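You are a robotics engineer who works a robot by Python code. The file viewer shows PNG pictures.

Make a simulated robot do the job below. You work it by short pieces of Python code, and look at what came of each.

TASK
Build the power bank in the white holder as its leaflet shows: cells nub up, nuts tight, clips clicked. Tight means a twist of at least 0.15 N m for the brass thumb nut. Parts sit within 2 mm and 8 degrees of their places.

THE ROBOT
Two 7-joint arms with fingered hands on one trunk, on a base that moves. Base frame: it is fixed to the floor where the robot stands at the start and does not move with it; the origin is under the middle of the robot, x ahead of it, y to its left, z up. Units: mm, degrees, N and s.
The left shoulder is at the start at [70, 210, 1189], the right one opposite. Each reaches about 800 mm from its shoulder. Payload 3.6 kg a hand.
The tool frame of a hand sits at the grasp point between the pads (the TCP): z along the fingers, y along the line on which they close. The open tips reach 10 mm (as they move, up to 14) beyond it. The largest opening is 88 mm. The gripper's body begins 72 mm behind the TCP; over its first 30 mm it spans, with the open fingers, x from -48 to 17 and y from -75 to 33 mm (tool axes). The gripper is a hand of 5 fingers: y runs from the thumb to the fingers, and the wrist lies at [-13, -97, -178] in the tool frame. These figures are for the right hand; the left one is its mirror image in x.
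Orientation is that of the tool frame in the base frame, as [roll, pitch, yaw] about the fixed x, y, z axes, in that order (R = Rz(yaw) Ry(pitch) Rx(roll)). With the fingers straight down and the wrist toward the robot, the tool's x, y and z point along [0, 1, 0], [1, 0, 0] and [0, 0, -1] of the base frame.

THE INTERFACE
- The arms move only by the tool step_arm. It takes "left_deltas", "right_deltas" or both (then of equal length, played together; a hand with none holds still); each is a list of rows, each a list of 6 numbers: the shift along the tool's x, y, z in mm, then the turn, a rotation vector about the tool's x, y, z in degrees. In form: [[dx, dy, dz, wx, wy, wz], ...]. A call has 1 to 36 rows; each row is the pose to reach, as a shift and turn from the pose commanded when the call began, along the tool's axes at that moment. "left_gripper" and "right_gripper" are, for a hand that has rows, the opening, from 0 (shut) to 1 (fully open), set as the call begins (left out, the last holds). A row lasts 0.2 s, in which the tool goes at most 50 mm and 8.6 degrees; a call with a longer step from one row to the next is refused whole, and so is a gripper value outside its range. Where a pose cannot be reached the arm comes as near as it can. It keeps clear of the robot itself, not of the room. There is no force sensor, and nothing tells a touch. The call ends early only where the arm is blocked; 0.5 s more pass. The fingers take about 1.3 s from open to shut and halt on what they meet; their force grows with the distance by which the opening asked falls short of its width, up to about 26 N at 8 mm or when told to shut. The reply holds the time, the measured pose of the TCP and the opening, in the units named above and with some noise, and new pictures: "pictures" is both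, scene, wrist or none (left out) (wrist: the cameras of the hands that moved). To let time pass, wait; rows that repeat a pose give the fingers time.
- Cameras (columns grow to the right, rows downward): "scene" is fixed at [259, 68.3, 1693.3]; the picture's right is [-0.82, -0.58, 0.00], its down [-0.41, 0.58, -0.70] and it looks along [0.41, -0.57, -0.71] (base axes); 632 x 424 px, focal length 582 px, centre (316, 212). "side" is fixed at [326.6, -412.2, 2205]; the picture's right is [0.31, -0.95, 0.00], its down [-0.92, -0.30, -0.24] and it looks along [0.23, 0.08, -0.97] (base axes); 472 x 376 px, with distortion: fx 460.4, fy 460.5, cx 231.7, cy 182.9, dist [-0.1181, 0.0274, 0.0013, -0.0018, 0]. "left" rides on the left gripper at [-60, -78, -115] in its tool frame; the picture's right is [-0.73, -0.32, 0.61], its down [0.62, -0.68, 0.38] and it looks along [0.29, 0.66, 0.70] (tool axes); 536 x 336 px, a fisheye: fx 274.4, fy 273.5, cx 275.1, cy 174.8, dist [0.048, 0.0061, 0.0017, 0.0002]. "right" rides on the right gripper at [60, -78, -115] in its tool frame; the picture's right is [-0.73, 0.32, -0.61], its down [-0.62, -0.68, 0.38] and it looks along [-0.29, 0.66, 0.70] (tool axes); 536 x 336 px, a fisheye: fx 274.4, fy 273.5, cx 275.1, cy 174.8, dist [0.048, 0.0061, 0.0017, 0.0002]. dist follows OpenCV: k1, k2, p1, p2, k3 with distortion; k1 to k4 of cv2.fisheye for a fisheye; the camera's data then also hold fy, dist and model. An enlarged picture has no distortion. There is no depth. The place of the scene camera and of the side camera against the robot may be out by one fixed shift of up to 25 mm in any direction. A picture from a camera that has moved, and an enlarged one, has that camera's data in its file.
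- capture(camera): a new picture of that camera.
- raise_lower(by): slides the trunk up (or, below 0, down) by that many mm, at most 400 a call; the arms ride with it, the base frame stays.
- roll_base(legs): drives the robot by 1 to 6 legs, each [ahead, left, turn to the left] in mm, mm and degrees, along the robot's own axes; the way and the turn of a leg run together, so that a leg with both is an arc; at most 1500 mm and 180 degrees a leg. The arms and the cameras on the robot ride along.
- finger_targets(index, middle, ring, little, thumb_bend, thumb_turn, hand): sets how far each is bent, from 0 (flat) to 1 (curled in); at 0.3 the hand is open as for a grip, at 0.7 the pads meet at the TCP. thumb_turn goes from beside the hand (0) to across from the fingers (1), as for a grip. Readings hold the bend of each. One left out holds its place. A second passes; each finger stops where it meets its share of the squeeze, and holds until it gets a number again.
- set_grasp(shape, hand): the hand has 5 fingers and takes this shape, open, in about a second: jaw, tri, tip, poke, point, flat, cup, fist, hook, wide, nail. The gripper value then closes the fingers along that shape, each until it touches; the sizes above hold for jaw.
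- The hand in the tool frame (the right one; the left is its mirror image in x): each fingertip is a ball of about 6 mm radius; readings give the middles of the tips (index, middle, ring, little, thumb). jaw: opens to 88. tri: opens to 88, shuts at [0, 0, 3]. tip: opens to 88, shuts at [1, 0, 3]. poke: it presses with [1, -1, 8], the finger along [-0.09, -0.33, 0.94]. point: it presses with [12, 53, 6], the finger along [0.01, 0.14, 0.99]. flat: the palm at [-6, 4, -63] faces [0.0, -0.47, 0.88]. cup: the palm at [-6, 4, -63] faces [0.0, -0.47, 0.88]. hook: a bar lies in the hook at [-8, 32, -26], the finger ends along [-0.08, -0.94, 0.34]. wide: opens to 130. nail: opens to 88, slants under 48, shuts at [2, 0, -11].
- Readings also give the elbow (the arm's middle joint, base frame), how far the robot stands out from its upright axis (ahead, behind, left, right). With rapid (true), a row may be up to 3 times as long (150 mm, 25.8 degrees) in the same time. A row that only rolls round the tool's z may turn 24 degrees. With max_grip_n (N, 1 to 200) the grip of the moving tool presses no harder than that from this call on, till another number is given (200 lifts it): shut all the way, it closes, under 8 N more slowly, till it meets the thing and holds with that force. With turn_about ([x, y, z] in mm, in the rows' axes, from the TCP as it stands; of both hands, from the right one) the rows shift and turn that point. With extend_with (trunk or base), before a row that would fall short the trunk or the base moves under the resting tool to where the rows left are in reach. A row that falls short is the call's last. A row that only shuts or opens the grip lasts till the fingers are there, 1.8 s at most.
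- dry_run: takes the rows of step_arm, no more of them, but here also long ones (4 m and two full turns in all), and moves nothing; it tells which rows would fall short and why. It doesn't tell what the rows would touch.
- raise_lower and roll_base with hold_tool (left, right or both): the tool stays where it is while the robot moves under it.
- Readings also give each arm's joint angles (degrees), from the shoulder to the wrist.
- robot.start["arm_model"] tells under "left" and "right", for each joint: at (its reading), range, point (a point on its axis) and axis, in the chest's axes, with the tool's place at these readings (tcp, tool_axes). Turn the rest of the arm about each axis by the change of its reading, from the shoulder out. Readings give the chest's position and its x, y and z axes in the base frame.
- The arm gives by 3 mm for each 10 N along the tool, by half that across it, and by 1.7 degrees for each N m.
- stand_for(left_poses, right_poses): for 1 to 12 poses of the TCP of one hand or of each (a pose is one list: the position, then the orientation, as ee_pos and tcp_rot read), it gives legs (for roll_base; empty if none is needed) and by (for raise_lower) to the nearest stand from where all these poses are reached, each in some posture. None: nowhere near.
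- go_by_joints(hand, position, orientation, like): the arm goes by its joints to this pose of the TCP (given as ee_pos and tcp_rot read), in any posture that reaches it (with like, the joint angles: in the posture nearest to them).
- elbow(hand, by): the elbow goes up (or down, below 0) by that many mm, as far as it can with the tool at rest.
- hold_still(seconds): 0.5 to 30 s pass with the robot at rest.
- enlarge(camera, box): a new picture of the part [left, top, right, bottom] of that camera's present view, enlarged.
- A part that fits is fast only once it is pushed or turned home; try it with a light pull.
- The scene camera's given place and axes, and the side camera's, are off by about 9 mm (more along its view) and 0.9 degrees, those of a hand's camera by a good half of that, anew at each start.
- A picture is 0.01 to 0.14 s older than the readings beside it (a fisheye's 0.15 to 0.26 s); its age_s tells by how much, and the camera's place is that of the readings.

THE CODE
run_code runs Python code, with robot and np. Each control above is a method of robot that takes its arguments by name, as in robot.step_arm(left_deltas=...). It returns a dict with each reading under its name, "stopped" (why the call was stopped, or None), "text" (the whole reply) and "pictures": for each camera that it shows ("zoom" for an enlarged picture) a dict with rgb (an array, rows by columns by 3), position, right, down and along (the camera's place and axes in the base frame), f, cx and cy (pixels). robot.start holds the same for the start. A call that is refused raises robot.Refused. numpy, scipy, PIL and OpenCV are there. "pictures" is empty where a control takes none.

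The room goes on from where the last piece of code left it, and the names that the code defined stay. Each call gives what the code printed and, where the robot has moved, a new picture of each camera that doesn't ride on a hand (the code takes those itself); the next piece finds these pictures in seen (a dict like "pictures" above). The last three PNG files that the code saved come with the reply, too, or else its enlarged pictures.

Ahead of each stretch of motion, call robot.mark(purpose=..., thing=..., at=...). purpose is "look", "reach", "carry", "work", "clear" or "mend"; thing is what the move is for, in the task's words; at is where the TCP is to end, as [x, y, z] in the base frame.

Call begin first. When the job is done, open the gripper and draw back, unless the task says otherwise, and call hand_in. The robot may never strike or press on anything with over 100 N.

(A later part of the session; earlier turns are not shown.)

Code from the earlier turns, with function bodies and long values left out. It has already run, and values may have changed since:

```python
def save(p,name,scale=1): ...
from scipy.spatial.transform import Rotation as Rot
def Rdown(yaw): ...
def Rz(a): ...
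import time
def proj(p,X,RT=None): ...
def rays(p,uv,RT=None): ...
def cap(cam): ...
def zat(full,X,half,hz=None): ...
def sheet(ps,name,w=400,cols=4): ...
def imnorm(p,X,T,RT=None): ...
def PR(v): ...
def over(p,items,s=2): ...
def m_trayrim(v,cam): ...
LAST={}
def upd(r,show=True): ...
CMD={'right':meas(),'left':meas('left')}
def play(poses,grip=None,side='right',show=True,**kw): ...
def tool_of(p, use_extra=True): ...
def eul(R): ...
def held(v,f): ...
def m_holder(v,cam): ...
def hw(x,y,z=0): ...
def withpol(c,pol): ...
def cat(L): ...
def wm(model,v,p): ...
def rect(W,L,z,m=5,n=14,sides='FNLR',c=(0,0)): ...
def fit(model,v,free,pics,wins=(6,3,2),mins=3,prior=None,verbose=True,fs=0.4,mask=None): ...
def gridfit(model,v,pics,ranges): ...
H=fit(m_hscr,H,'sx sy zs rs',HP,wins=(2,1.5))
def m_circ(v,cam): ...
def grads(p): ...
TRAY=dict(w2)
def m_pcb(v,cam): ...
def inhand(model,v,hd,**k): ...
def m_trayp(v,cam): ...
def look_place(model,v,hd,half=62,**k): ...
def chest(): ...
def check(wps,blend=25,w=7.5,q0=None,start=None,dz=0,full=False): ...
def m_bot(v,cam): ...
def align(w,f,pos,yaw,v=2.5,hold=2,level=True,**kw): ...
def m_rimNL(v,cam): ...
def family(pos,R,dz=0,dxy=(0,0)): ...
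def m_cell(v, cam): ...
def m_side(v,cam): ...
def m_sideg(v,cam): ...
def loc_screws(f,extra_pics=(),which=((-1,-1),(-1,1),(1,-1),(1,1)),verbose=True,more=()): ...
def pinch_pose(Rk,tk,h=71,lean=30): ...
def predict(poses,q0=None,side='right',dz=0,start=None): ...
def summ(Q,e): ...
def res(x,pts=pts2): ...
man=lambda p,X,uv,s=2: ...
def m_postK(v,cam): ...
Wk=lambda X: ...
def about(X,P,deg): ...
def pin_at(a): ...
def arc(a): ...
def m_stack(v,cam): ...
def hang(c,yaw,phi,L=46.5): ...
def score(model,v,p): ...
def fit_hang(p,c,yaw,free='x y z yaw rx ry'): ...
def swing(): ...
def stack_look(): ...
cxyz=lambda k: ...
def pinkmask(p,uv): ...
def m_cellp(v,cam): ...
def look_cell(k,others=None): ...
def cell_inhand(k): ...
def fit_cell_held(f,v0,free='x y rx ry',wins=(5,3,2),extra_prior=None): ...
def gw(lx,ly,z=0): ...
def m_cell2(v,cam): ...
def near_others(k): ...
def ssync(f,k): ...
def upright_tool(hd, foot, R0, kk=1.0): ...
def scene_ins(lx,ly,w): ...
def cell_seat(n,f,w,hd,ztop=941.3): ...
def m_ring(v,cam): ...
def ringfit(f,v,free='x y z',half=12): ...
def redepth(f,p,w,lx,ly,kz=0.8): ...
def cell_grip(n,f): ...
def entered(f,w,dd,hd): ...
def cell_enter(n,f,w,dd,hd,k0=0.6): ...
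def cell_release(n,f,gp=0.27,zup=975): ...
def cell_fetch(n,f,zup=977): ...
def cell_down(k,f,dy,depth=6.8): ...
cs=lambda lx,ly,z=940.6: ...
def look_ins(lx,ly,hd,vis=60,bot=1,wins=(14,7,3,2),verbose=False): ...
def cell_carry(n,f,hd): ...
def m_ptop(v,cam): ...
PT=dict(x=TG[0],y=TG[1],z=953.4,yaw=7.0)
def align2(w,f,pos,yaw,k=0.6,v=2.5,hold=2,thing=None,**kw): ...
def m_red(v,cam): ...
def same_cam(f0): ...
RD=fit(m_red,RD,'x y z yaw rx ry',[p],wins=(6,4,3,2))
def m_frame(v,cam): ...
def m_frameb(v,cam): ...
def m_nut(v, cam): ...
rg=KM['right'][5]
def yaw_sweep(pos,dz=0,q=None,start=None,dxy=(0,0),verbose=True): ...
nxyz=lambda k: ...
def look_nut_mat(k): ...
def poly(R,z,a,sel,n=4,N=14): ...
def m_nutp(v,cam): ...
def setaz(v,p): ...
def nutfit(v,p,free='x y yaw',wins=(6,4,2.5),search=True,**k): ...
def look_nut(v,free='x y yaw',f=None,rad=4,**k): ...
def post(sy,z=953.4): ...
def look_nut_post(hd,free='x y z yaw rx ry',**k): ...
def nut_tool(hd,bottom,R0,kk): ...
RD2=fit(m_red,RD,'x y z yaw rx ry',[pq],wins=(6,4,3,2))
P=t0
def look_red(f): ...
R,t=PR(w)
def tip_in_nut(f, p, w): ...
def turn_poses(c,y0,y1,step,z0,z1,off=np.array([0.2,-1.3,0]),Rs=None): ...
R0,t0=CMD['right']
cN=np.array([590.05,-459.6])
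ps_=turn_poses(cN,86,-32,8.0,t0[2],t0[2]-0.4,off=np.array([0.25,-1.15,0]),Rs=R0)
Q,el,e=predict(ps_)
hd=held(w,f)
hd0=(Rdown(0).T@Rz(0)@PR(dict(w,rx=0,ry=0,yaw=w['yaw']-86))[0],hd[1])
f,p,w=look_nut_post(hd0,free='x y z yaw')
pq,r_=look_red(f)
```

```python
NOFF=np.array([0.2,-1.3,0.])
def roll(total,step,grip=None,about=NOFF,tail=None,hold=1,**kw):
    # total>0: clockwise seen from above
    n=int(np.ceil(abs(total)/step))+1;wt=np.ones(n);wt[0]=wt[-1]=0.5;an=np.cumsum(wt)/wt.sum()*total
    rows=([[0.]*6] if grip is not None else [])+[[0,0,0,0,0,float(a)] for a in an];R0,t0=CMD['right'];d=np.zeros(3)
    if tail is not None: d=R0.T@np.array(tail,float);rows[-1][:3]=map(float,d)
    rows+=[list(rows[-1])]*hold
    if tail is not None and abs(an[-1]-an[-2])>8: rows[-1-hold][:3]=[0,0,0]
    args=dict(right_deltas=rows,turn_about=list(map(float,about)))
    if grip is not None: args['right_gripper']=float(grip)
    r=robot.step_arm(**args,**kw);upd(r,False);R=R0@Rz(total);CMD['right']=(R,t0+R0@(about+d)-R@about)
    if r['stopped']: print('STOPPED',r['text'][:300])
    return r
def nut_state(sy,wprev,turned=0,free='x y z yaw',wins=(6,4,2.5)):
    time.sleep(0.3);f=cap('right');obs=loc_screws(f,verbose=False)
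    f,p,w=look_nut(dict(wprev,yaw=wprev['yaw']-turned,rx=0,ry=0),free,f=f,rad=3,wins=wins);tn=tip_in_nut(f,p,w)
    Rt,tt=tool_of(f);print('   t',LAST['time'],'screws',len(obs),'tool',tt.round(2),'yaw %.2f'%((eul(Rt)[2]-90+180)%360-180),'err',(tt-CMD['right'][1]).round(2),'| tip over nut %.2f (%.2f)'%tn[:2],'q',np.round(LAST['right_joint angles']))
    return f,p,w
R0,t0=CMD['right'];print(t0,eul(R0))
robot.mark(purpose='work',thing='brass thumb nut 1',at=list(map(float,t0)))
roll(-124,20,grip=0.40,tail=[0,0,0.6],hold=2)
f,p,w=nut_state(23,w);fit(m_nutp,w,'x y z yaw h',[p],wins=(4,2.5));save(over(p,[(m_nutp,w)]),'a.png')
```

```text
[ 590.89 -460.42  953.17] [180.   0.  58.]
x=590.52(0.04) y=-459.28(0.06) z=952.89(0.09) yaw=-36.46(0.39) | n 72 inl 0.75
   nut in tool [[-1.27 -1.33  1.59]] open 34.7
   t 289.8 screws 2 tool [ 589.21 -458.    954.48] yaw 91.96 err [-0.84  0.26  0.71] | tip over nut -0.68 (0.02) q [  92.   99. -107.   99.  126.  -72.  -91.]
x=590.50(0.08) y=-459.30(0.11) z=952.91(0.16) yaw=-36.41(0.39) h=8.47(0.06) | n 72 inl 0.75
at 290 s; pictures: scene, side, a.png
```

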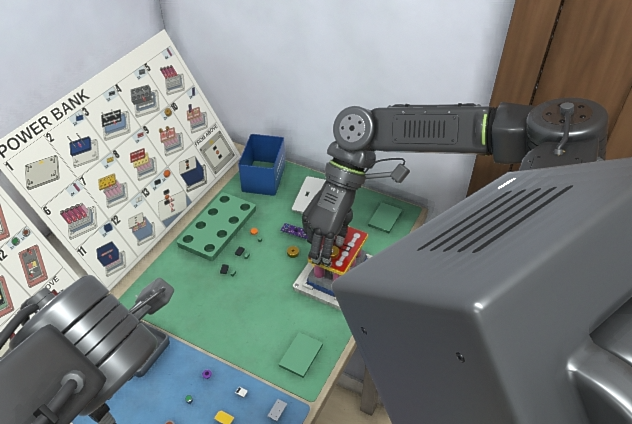

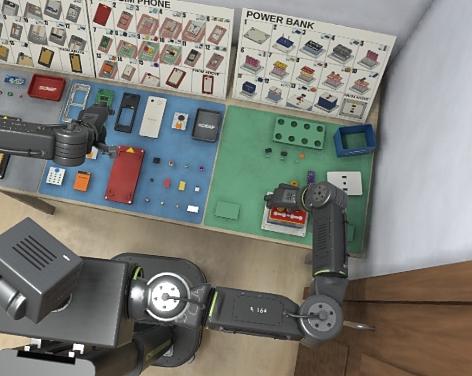

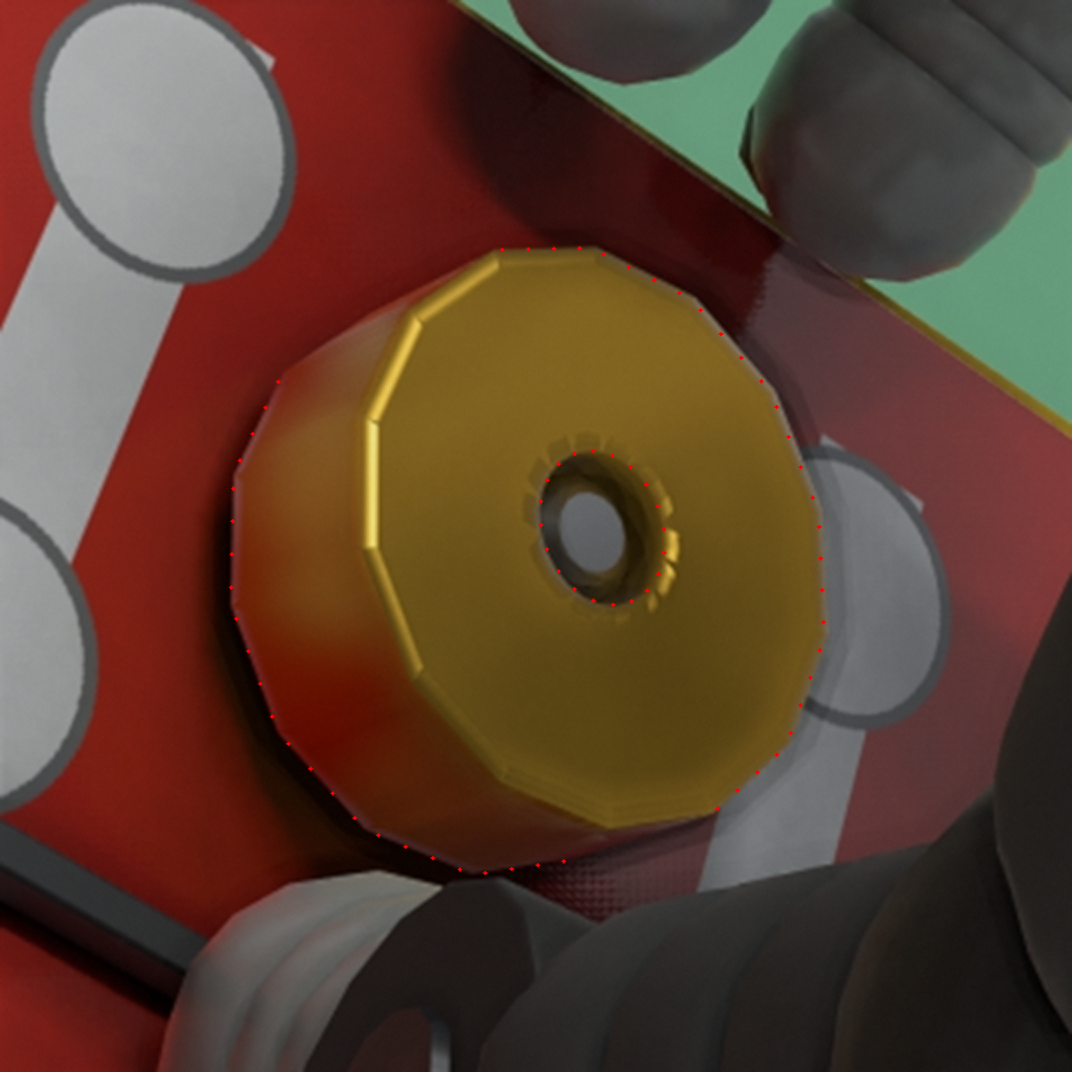

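```python
def roll(total,step,grip=None,about=NOFF,pre=None,tail=None,hold=1,wait=3,**kw):
    n=int(np.ceil(abs(total)/step))+1;wt=np.ones(n);wt[0]=wt[-1]=0.5;an=np.cumsum(wt)/wt.sum()*total
    R0,t0=CMD['right'];d=np.zeros(3) if pre is None else R0.T@np.array(pre,float);dl=list(map(float,d))
    rows=[dl+[0.,0.,0.]]*((1 if pre is None else wait) if grip is not None else 0)+[dl+[0,0,float(a)] for a in an]
    if tail is not None: d=d+R0.T@np.array(tail,float)
    rows+=[list(map(float,d))+[0,0,float(total)]]*hold
    args=dict(right_deltas=rows,turn_about=list(map(float,about)))
    if grip is not None: args['right_gripper']=float(grip)
    r=robot.step_arm(**args,**kw);upd(r,False);R=R0@Rz(total);CMD['right']=(R,t0+R0@(about+d)-R@about)
    if r['stopped']: print('STOPPED',r['text'][:300])
    return r
cyaw=lambda:(eul(CMD['right'][0])[2]-90+180)%360-180
def reach_yaw(sg,lim):
    R0,t0=CMD['right'];y0=cyaw();ys=np.arange(y0+sg*4,lim+sg*0.1,sg*4);Q,el,e=predict([(Rdown(y),t0) for y in ys])
    m=np.minimum(Q-rg[:,0],rg[:,1]-Q).min(1);bad=np.where((m<4)|(np.abs(Q[:,5])<18))[0];return float(ys[(bad[0]-2) if len(bad) else -1])
def drive(sy,f,w,name,gn=9,lim=-48,step=11,zt=0.9):
    Rt,tt=tool_of(f);c=np.array([w['x'],w['y'],w['z']]);d=(c-Rt@(NOFF+[0,0,zt]))-tt;d[:2]*=0.7;d[2]=max(d[2]*0.8,ZMIN-tt[2]);y1=reach_yaw(-1,lim);tot=cyaw()-y1
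    robot.mark(purpose='work',thing=name,at=list(map(float,CMD['right'][1]+d)))
    roll(tot,step,grip=0.0,pre=d,wait=4,max_grip_n=gn,hold=2);f,p,w2=nut_state(sy,w,tot);print('  drive %.0f, nut lag %.1f'%(tot,w2['yaw']-(w['yaw']-tot)),LAST['right_fingertips'][:2],LAST['right_fingertips'][4]);return f,p,w2,tot
def back_stroke(sy,f,w,name,lim=100,dz=0.3):
    y1=reach_yaw(1,lim);robot.mark(purpose='work',thing=name,at=list(map(float,CMD['right'][1])))
    roll(cyaw()-y1,18,grip=0.40,tail=[0,0,dz],hold=2);f,p,w2=nut_state(sy,w);print('  back: nut moved %.1f'%(w2['yaw']-w['yaw']));return f,p,w2
ZMIN=953.4;ims=[];TOT=114
for i in range(3):
    f,p,w,tot=drive(23,f,w,'brass thumb nut 1');TOT+=tot;ims.append(over(p,[(m_nutp,w)]))
    f,p,w=back_stroke(23,f,w,'brass thumb nut 1');ims.append(over(p,[(m_nutp,w)]))
print(TOT);sheet(ims,'a.png',w=560,cols=3)
```

```text
x=590.48(0.03) y=-460.29(0.12) z=952.25(0.16) yaw=-172.99(0.74) | n 44 inl 0.70
   nut in tool [[-1.23 -0.72  0.72]] open 9.5
   t 294.1 screws 2 tool [ 591.82 -459.82  952.97] yaw -39.99 err [ 0.03  0.72 -0.25] | tip over nut -0.37 (0.02) q [  92.  105. -113.  137.   36.  -77.   95.]
  drive 132, nut lag -4.5 [[6.6, 5.8, 4.7], [-8.2, 8.8, 3.8]] [-0.7, -13.5, 1.9]
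x=590.53(0.04) y=-459.14(0.07) z=952.76(0.10) yaw=-170.90(0.40) | n 72 inl 0.74
   nut in tool [[-0.21 -1.99  0.44]] open 34.3
   t 297.9 screws 2 tool [ 589.98 -457.21  953.2 ] yaw 99.88 err [-0.91  1.02 -0.32] | tip over nut -0.46 (0.01) q [  86.   96. -102.   97.  127.  -75.  -98.]
  back: nut moved 2.1
x=590.80(0.04) y=-460.34(0.11) z=951.95(0.15) yaw=-303.43(0.58) | n 45 inl 0.82
   nut in tool [[-1.24 -0.04  1.17]] open 9.1
   t 302.6 screws 2 tool [ 591.62 -459.42  953.13] yaw -39.20 err [-0.53  1.55 -0.76] | tip over nut -0.05 (0.01) q [  86.  105. -108.  137.   36.  -75.   96.]
  drive 140, nut lag 7.5 [[7.2, 8.1, 3.4], [-8.2, 8.8, 4.4]] [-1.0, -13.2, 2.6]
x=590.66(0.03) y=-458.98(0.06) z=952.39(0.09) yaw=-305.09(0.39) | n 72 inl 0.72
   nut in tool [[ 1.32 -1.27  1.65]] open 35.4
   t 306.2 screws 2 tool [ 591.75 -457.52  954.04] yaw 99.49 err [ 0.49  1.14 -0.15] | tip over nut -0.18 (0.03) q [ 82.  96. -99.  97. 127. -75. -98.]
  back: nut moved -1.7
x=590.40(0.04) y=-460.24(0.12) z=951.84(0.17) yaw=-440.90(0.59) | n 46 inl 0.78
   nut in tool [[-0.82 -0.97  0.87]] open 8.0
   t 311.5 screws 2 tool [ 591.66 -460.23  952.71] yaw -39.71 err [ 0.28  0.84 -0.88] | tip over nut 0.23 (0.01) q [  82.  105. -105.  137.   36.  -75.   97.]
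  drive 140, nut lag 4.2 [[7.2, 7.0, 3.9], [-7.7, 6.9, 3.0]] [0.0, -12.6, 2.1]
x=590.54(0.04) y=-459.12(0.07) z=952.14(0.10) yaw=-440.53(0.40) | n 72 inl 0.74
   nut in tool [[ 0.64 -0.95  1.87]] open 35.3
   t 315.0 screws 2 tool [ 591.01 -458.09  954.01] yaw 99.09 err [0.53 0.68 0.13] | tip over nut 0.15 (0.04) q [ 78.  96. -95.  97. 128. -74. -99.]
  back: nut moved 0.4
526.0
at 315 s; pictures: scene, side, a.png
```

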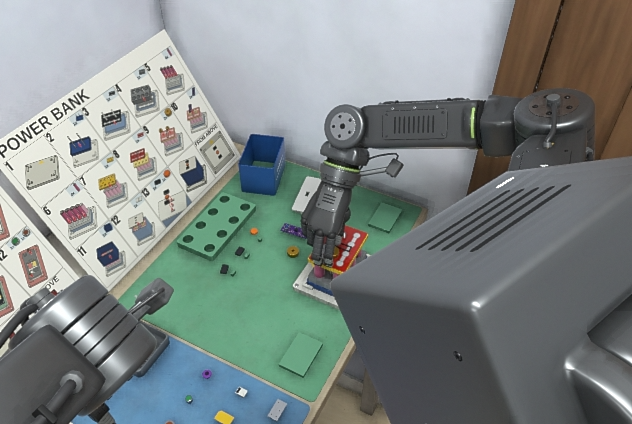

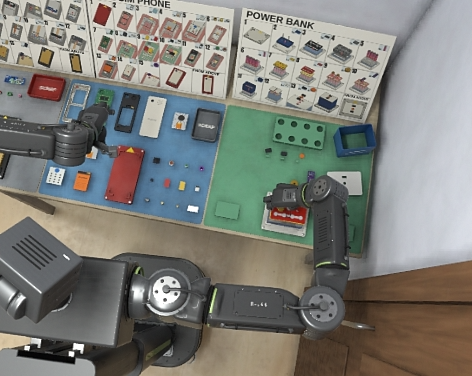

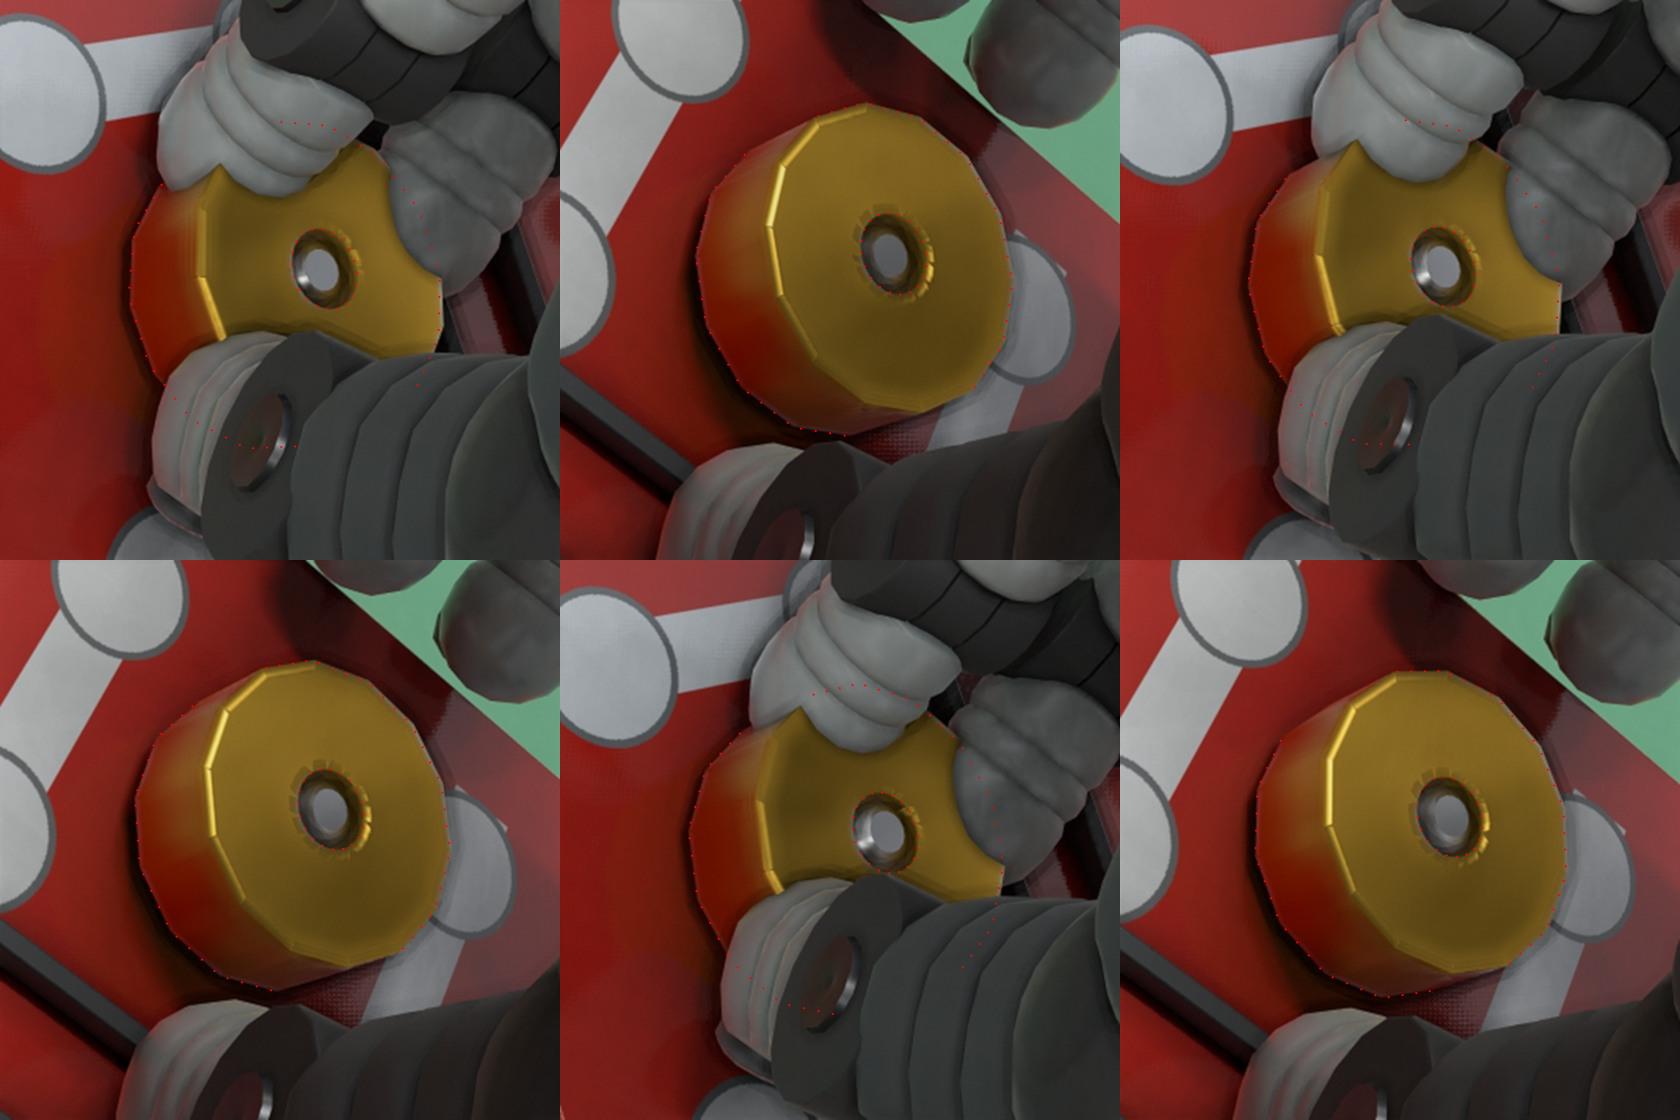

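```python
def drive(sy,f,w,name,gn=9,lim=-48,step=11,zt=0.9,amax=400):
    Rt,tt=tool_of(f);c=np.array([w['x'],w['y'],w['z']]);d=(c-Rt@(NOFF+[0,0,zt]))-tt;d[:2]*=0.6;d[2]=max(d[2]*0.8,ZMIN-tt[2]);y1=reach_yaw(-1,lim);tot=min(amax,cyaw()-y1)
    R0,t0=CMD['right'];robot.mark(purpose='work',thing=name,at=list(map(float,t0+d)))
    play([(R0,t0+d)]*2,grip=0.0,max_grip_n=gn,show=False) if np.linalg.norm(d)>0.7 and False else play([(R0,t0)],grip=0.0,max_grip_n=gn,show=False)
    print('  closed',LAST['time'],LAST['right_opening'],LAST['right_fingertips'][:2],LAST['right_fingertips'][4])
    roll(tot,step,hold=2);f,p,w2=nut_state(sy,w,tot);print('  drive %.0f, nut lag %.1f'%(tot,w2['yaw']-(w['yaw']-tot)),LAST['right_fingertips'][:2],LAST['right_fingertips'][4]);return f,p,w2,tot
f,p,w,tot=drive(23,f,w,'brass thumb nut 1');TOT+=tot;pq,r_=look_red(f);print('gap',w['z']-8.5-r_['z'])
save(over(p,[(m_nutp,w)]),'a.png')
```

```text
closed 316.4 14.6 [[7.4, 10.4, 2.5], [-7.8, 8.6, 2.2]] [-0.5, -17.8, 2.4]
x=590.08(0.04) y=-459.45(0.14) z=952.48(0.18) yaw=-593.13(0.94) | n 49 inl 0.53
   nut in tool [[ 0.14 -1.4   1.53]] open 10.2
   t 319.8 screws 2 tool [ 591.07 -460.46  954.  ] yaw -39.34 err [-0.31  0.61  0.12] | tip over nut 0.46 (0.02) q [  81.  104. -104.  137.   36.  -74.   98.]
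  drive 140, nut lag -12.6 [[7.1, 7.9, 3.3], [-7.8, 8.6, 2.2]] [0.1, -13.7, 2.2]
x=592.92(0.04) y=-482.27(0.07) z=942.08(0.10) yaw=8.43(0.06) | n 107 inl 0.74
gap 1.9059605951313188
at 320 s; pictures: scene, side, a.png
```

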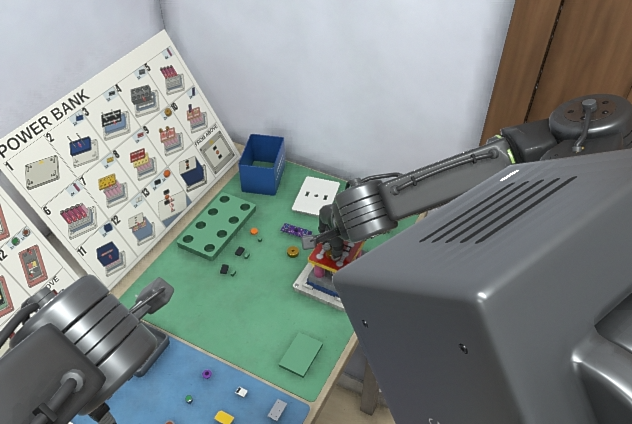

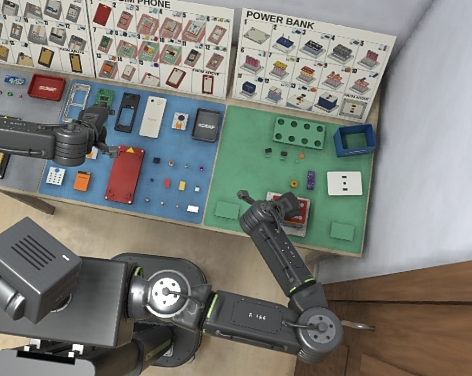

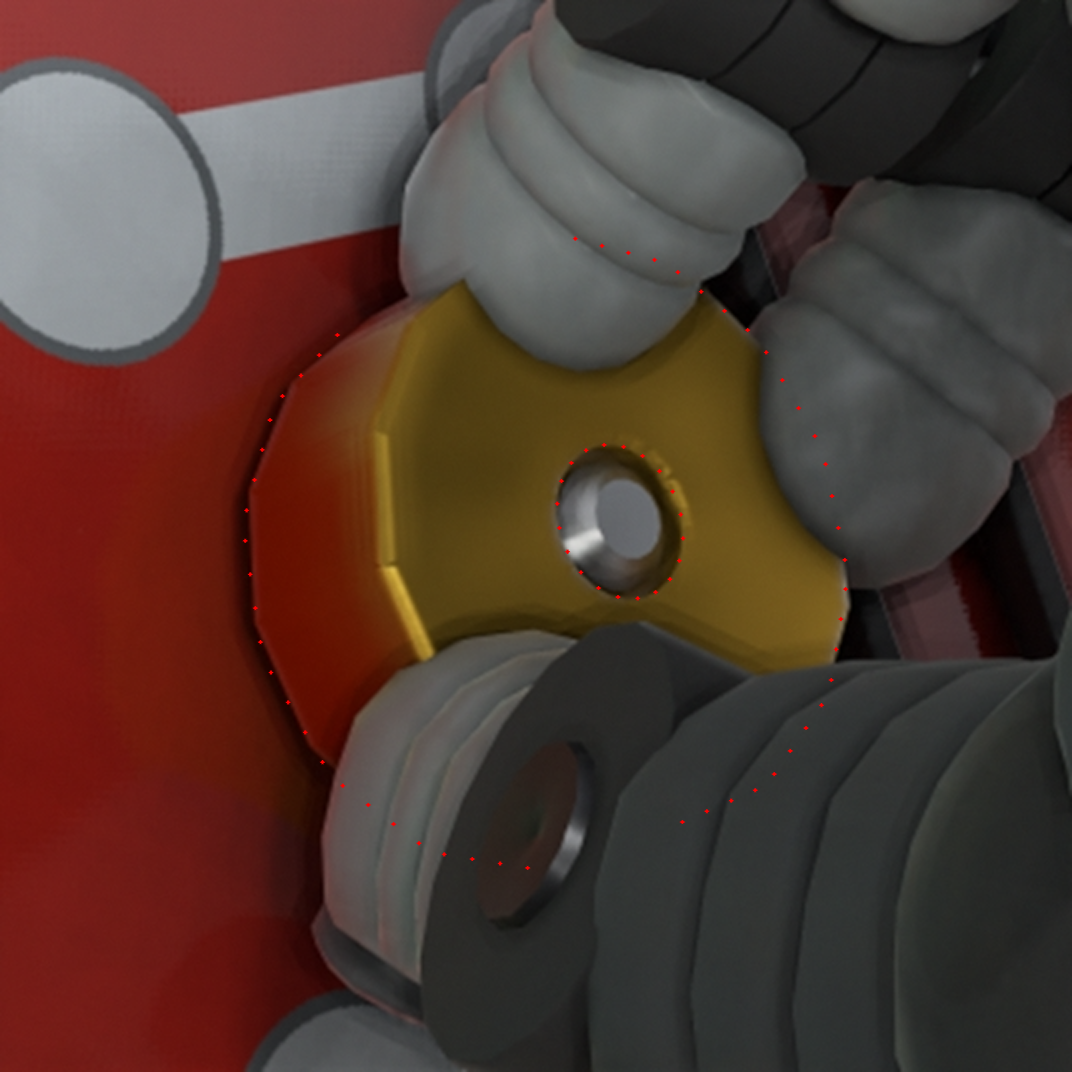

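```python
save(over(pq,[(m_red,r_),(m_ptop,PT)]),'a.png')
fs=cap('scene');ps=zat(fs,hw(0,0,40),70,40);save(over(ps,[(m_holder,H),(m_red,RD)]),'b.png');save(over(f,[(m_holder,H),(m_trayrim,TRAY)]),'c.png')
```

```text
at 320 s; pictures: a.png, b.png, c.png
```

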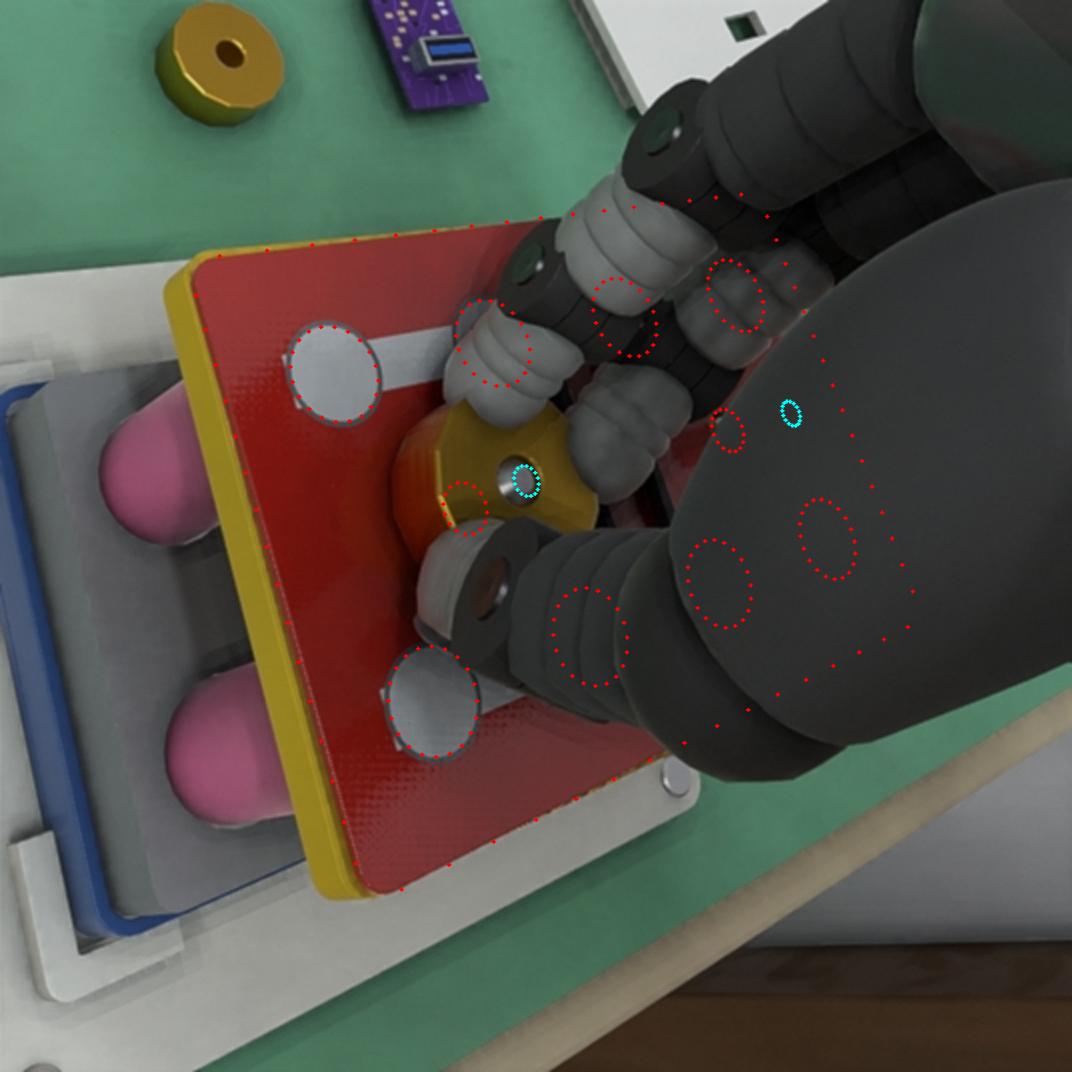

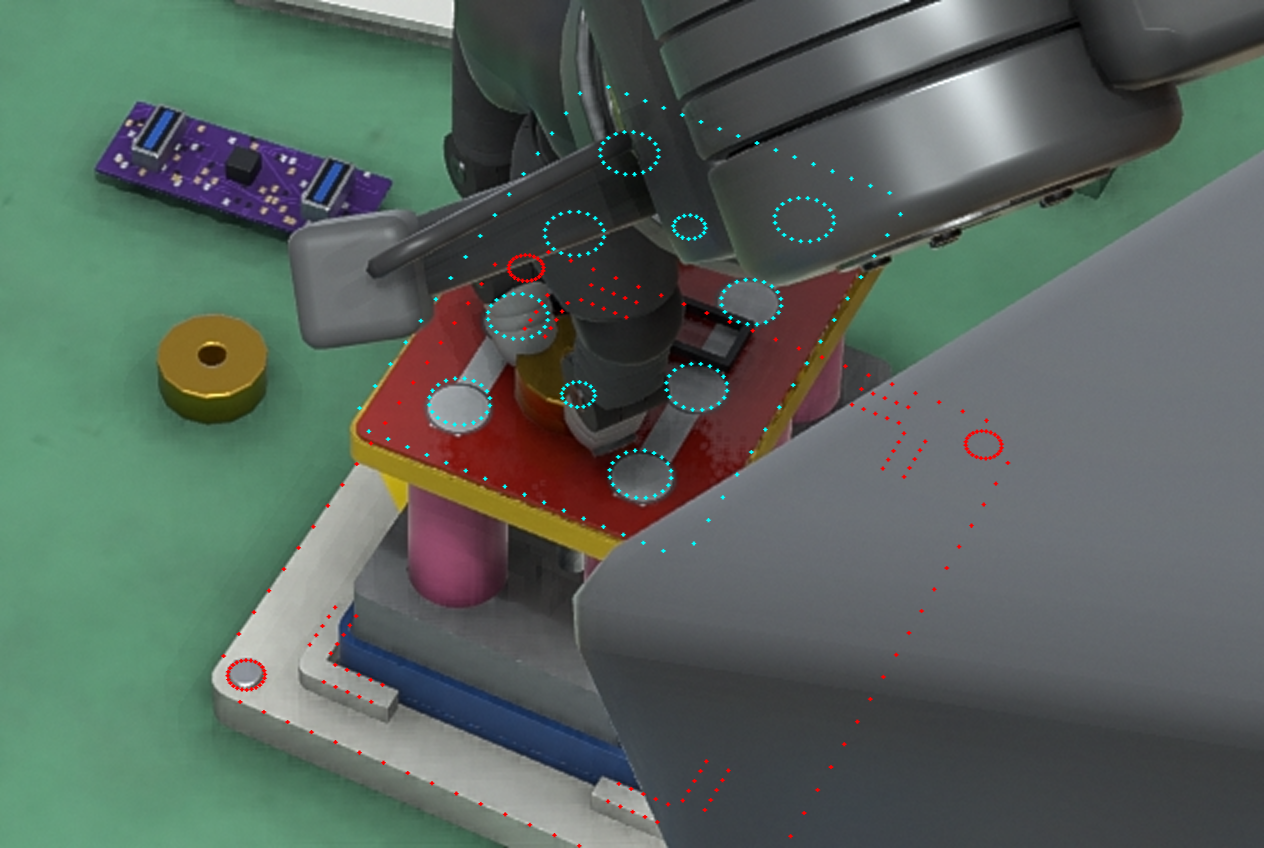

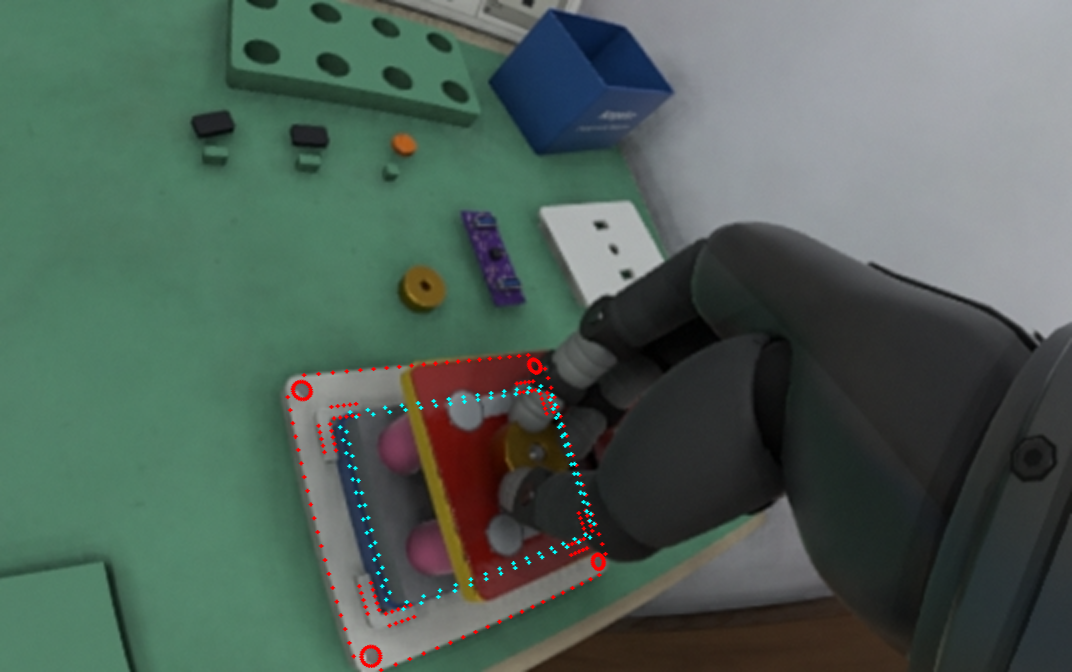

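```python
pa=zat(f,[866,-613,900],70,40);pa['extra']=f['extra'];pb=zat(fs,[866,-613,900],70,40)
def m_slv(v,cam): return cat([rect(v['W'],v['L'],0,m=5,n=20),rect(v['W']-2*v['t'],v['L']-2*v['t'],0,m=5,n=20)])
SL=dict(x=866,y=-613,z=934,yaw=25,W=72,L=102,t=1.5)
save(over(pa,[(m_slv,SL)]),'a.png');save(over(pb,[(m_slv,SL)]),'b.png')
fd=cap('side');pc=zat(fd,[866,-613,900],75,40);save(over(pc,[(m_slv,SL)]),'c.png')
```

```text
at 320 s; pictures: a.png, b.png, c.png
```

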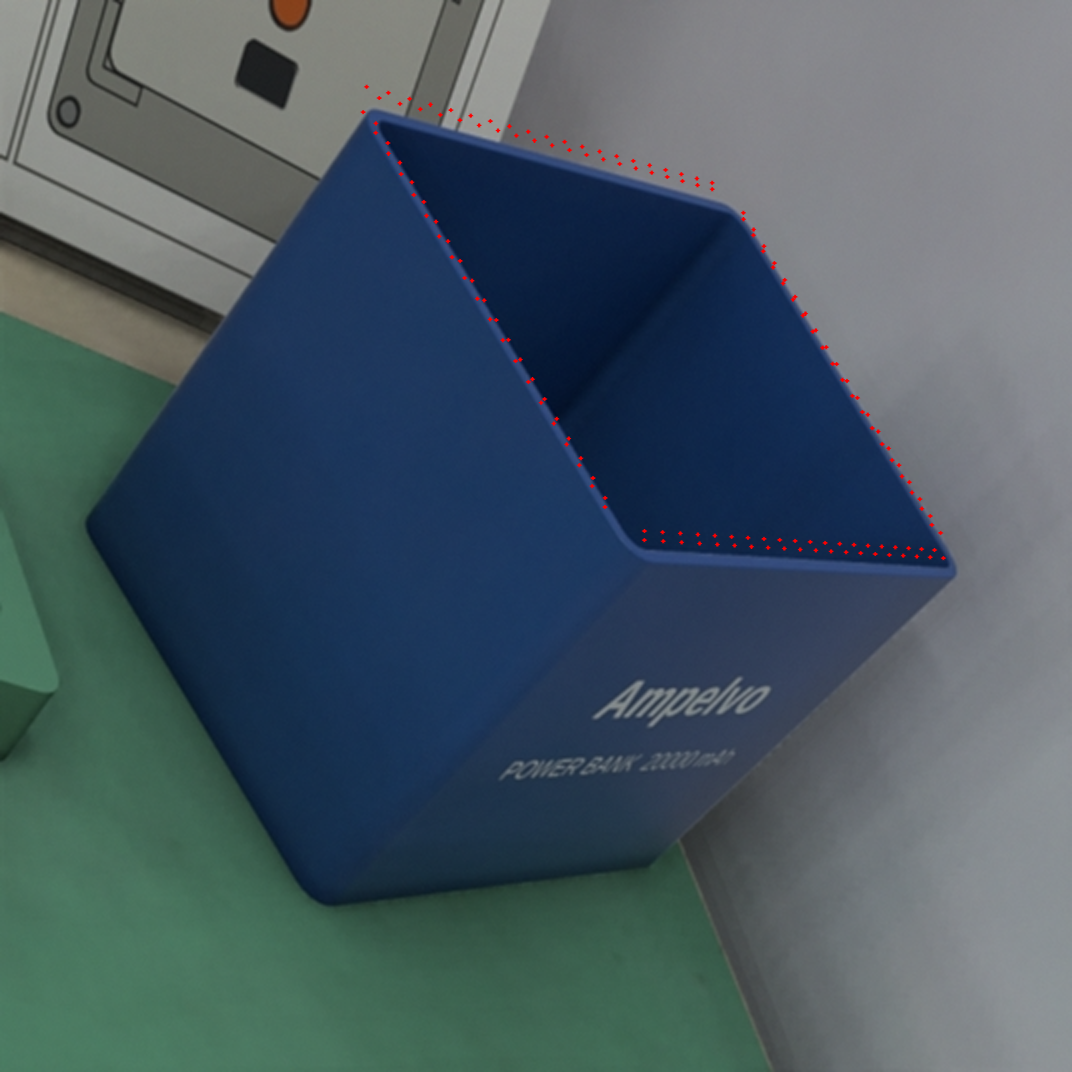

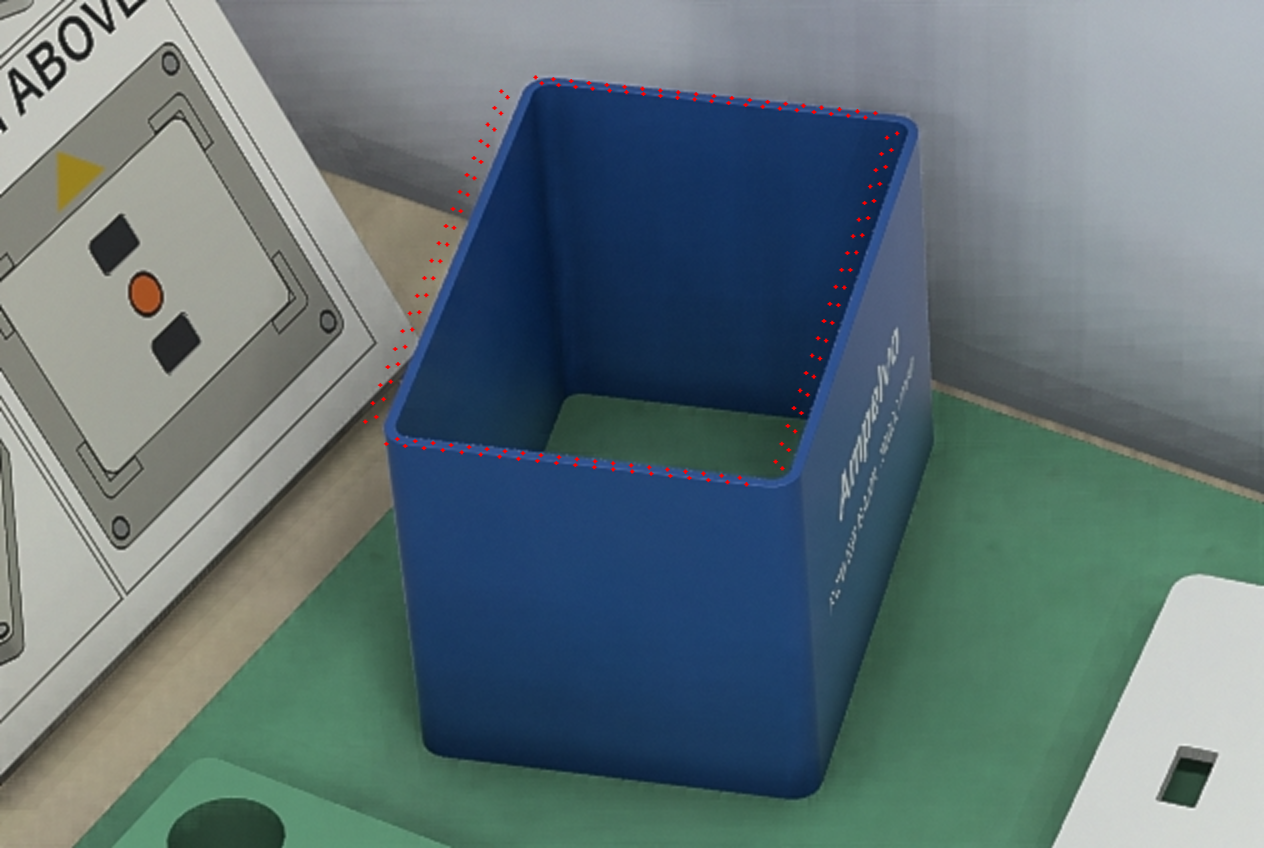

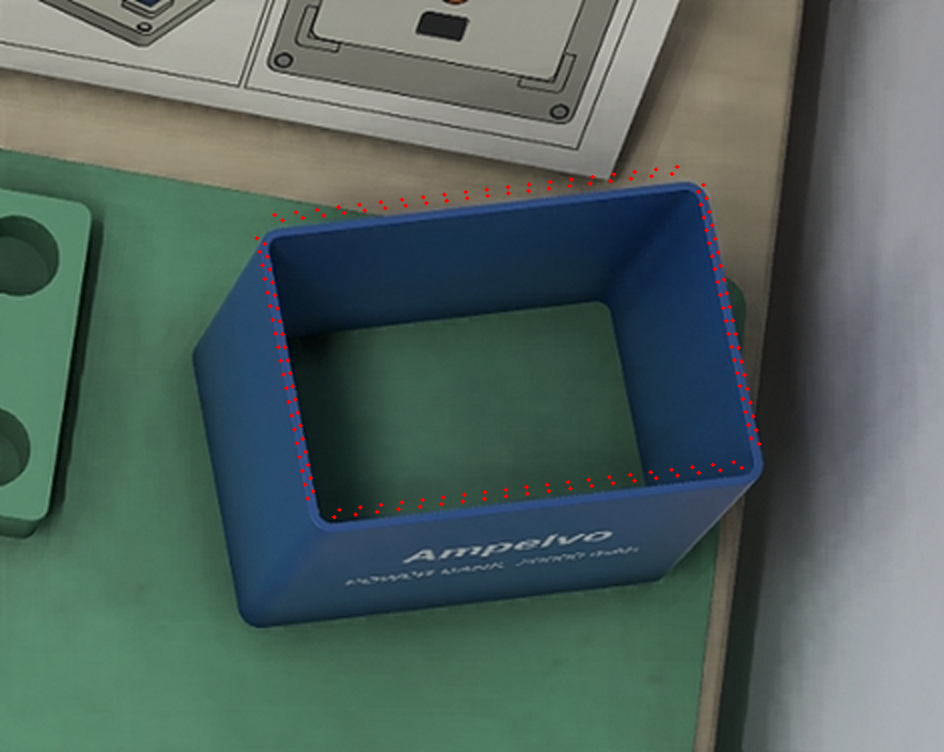

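```python
def m_slv(v,cam):
    W,L,t,h=v['W'],v['L'],v['t'],v.get('h',71.5);out=[withpol(rect(W-2*t,L-2*t,0,m=5,n=20),(1,1,1)),rect(W,L,0,m=5,n=20)]
    sd=('N' if cam[0]<-W/2 else 'F' if cam[0]>W/2 else '')+('L' if cam[1]>L/2 else 'R' if cam[1]<-L/2 else '')
    if sd and v.get('bot',1): out.append(rect(W,L,-h,m=6,n=20,sides=sd))
    return cat(out)
SL=dict(x=862.5,y=-614.3,z=934,yaw=25,W=72,L=102,t=1.9,h=71.6)
for q in(pa,pb,pc):
    s=gridfit(m_slv,SL,[q],{'x':np.arange(-2,2.1,0.5),'y':np.arange(-2,2.1,0.5)});s=fit(m_slv,s,'x y yaw W L t h',[q],wins=(3,2,1.5))
SL=fit(m_slv,s,'x y z yaw t h',[pa,pb,pc],wins=(4,3,2));sheet([over(q,[(m_slv,SL)]) for q in(pa,pb)],'a.png',w=950,cols=2)
pz=zat(fs,[862.5-20,-614.3+38,934],18,3);save(pz,'b.png',2)
```

```text
x=862.04(0.03) y=-613.43(0.05) yaw=24.81(0.03) W=71.74(0.05) L=101.33(0.10) t=1.95(0.03) h=71.65(0.04) | n 182 inl 0.97
x=862.85(0.02) y=-614.62(0.03) yaw=24.71(0.03) W=72.10(0.04) L=102.15(0.06) t=2.01(0.03) h=71.70(0.06) | n 200 inl 0.99
x=862.79(0.02) y=-614.53(0.02) yaw=24.71(0.03) W=72.16(0.05) L=102.25(0.05) t=1.99(0.03) h=71.14(0.15) | n 199 inl 0.99
x=862.95(0.03) y=-614.63(0.02) z=933.76(0.03) yaw=24.74(0.02) t=1.99(0.02) h=71.59(0.05) | n 581 inl 0.87
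at 320 s; pictures: a.png, b.png
```

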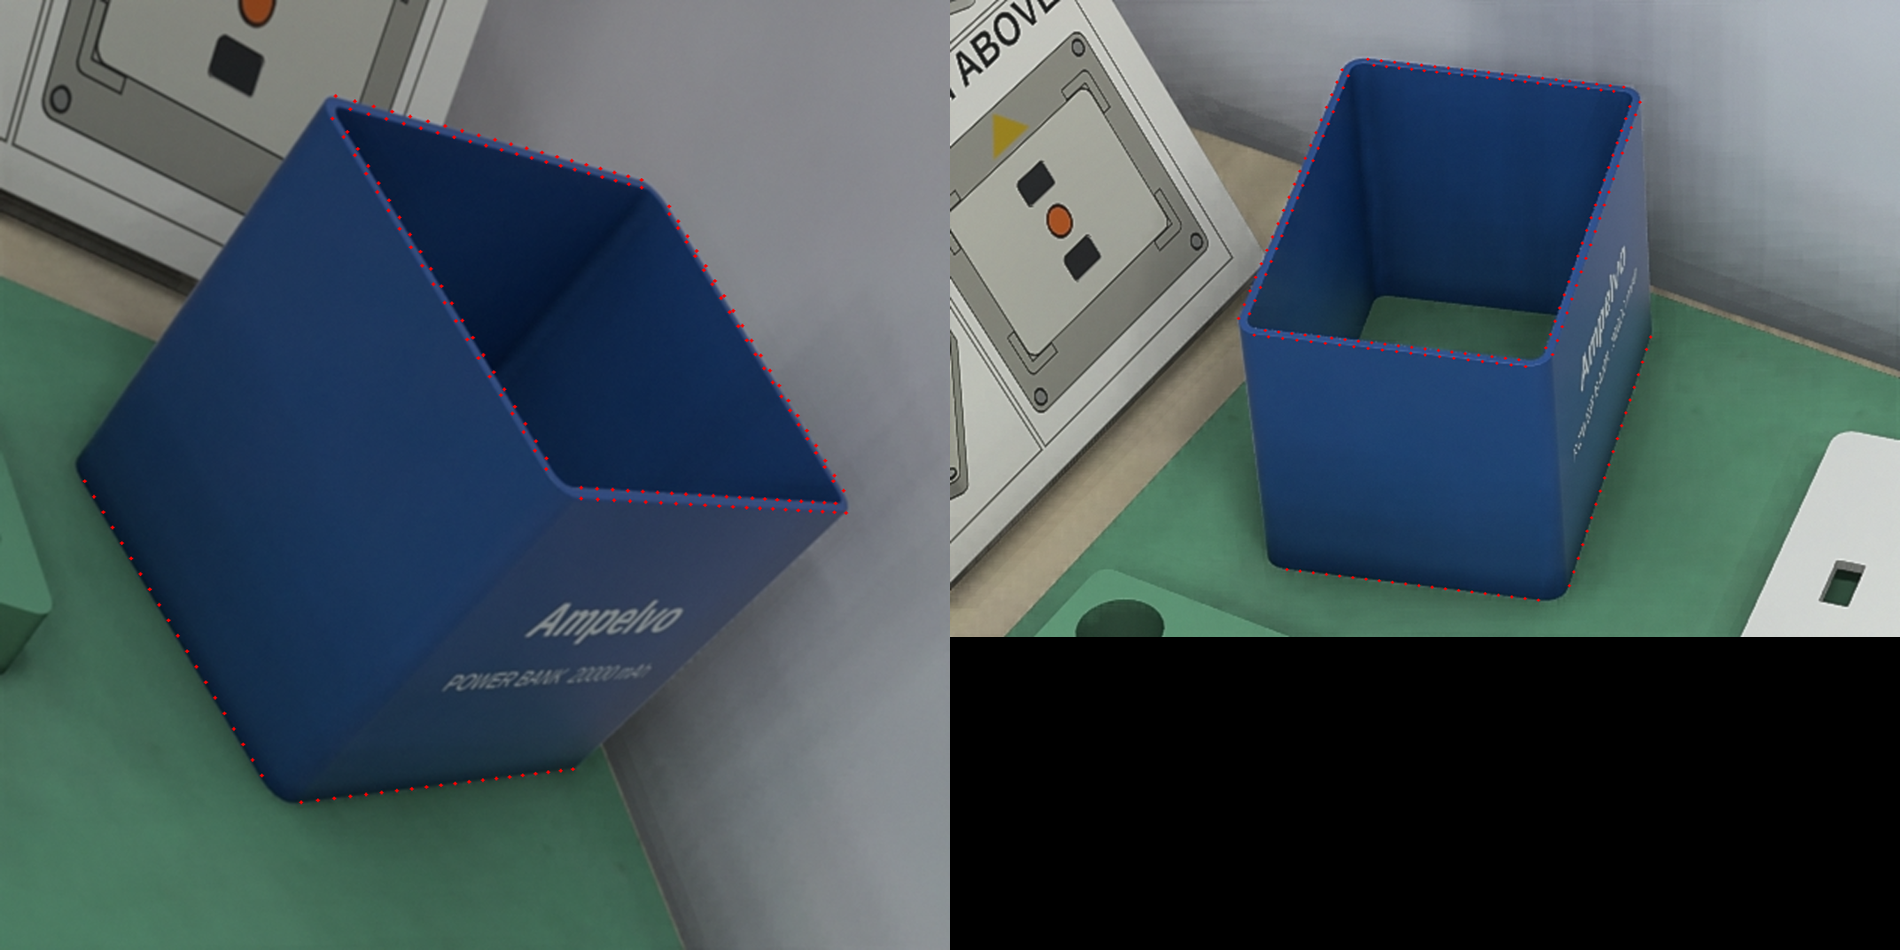

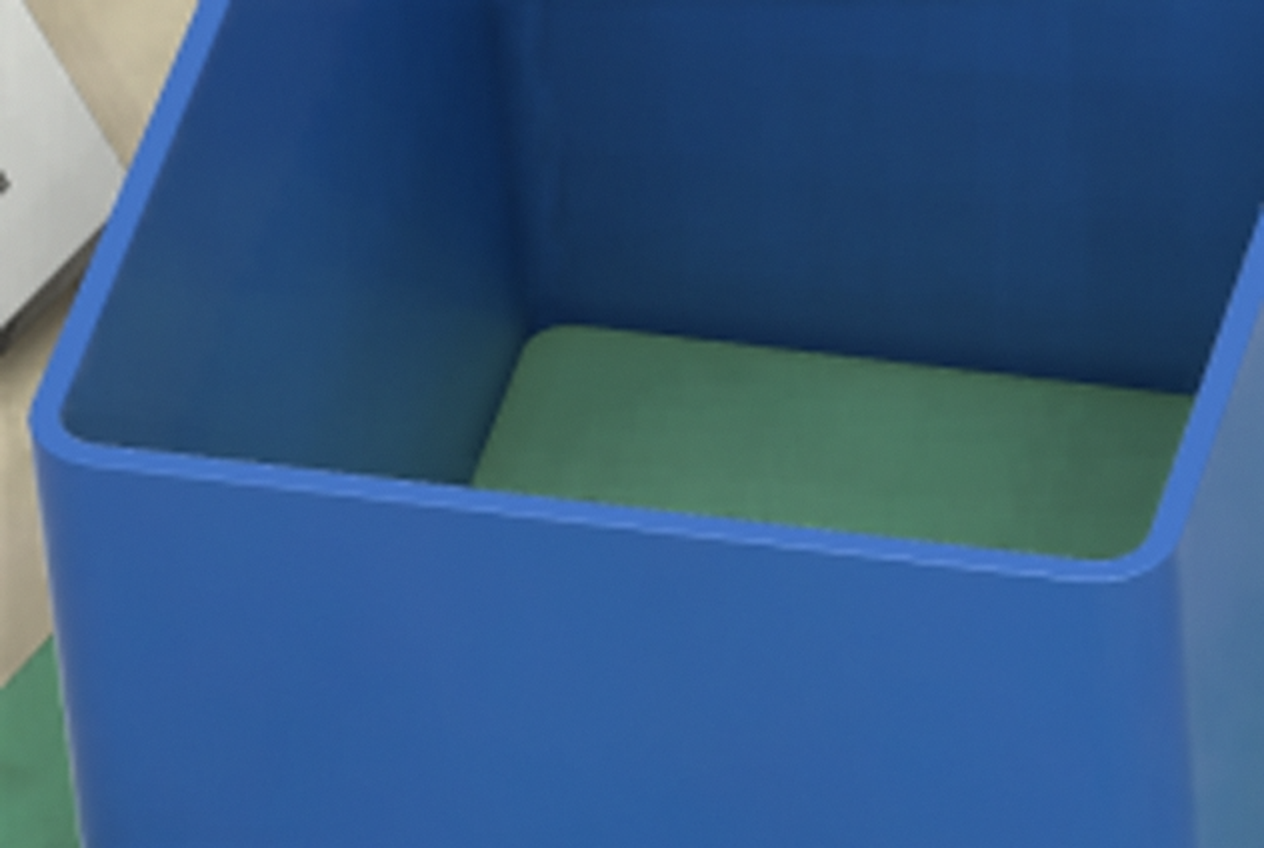

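```python
w['yaw']=-440.53-137
f,p,w=back_stroke(23,f,w,'brass thumb nut 1',dz=0);pq,r_=look_red(f);print('gap',w['z']-8.5-r_['z']);a1=over(p,[(m_nutp,w)]);a2=over(pq,[(m_red,r_)])
sheet([a1,a2],'a.png',w=900,cols=2)
```

```text
x=590.32(0.04) y=-458.98(0.07) z=951.94(0.10) yaw=-574.72(0.40) | n 71 inl 0.77
   nut in tool [[ 0.34 -1.62  2.76]] open 35.8
   t 323.4 screws 2 tool [ 590.38 -457.33  954.7 ] yaw 99.59 err [-0.1   1.44  0.82] | tip over nut 0.48 (0.04) q [  74.   96.  -92.   97.  128.  -74. -100.]
  back: nut moved 2.8
x=593.10(0.02) y=-482.77(0.02) z=942.46(0.05) yaw=8.35(0.03) | n 205 inl 0.85
gap 0.9794669740612107
at 323 s; pictures: scene, side, a.png
```

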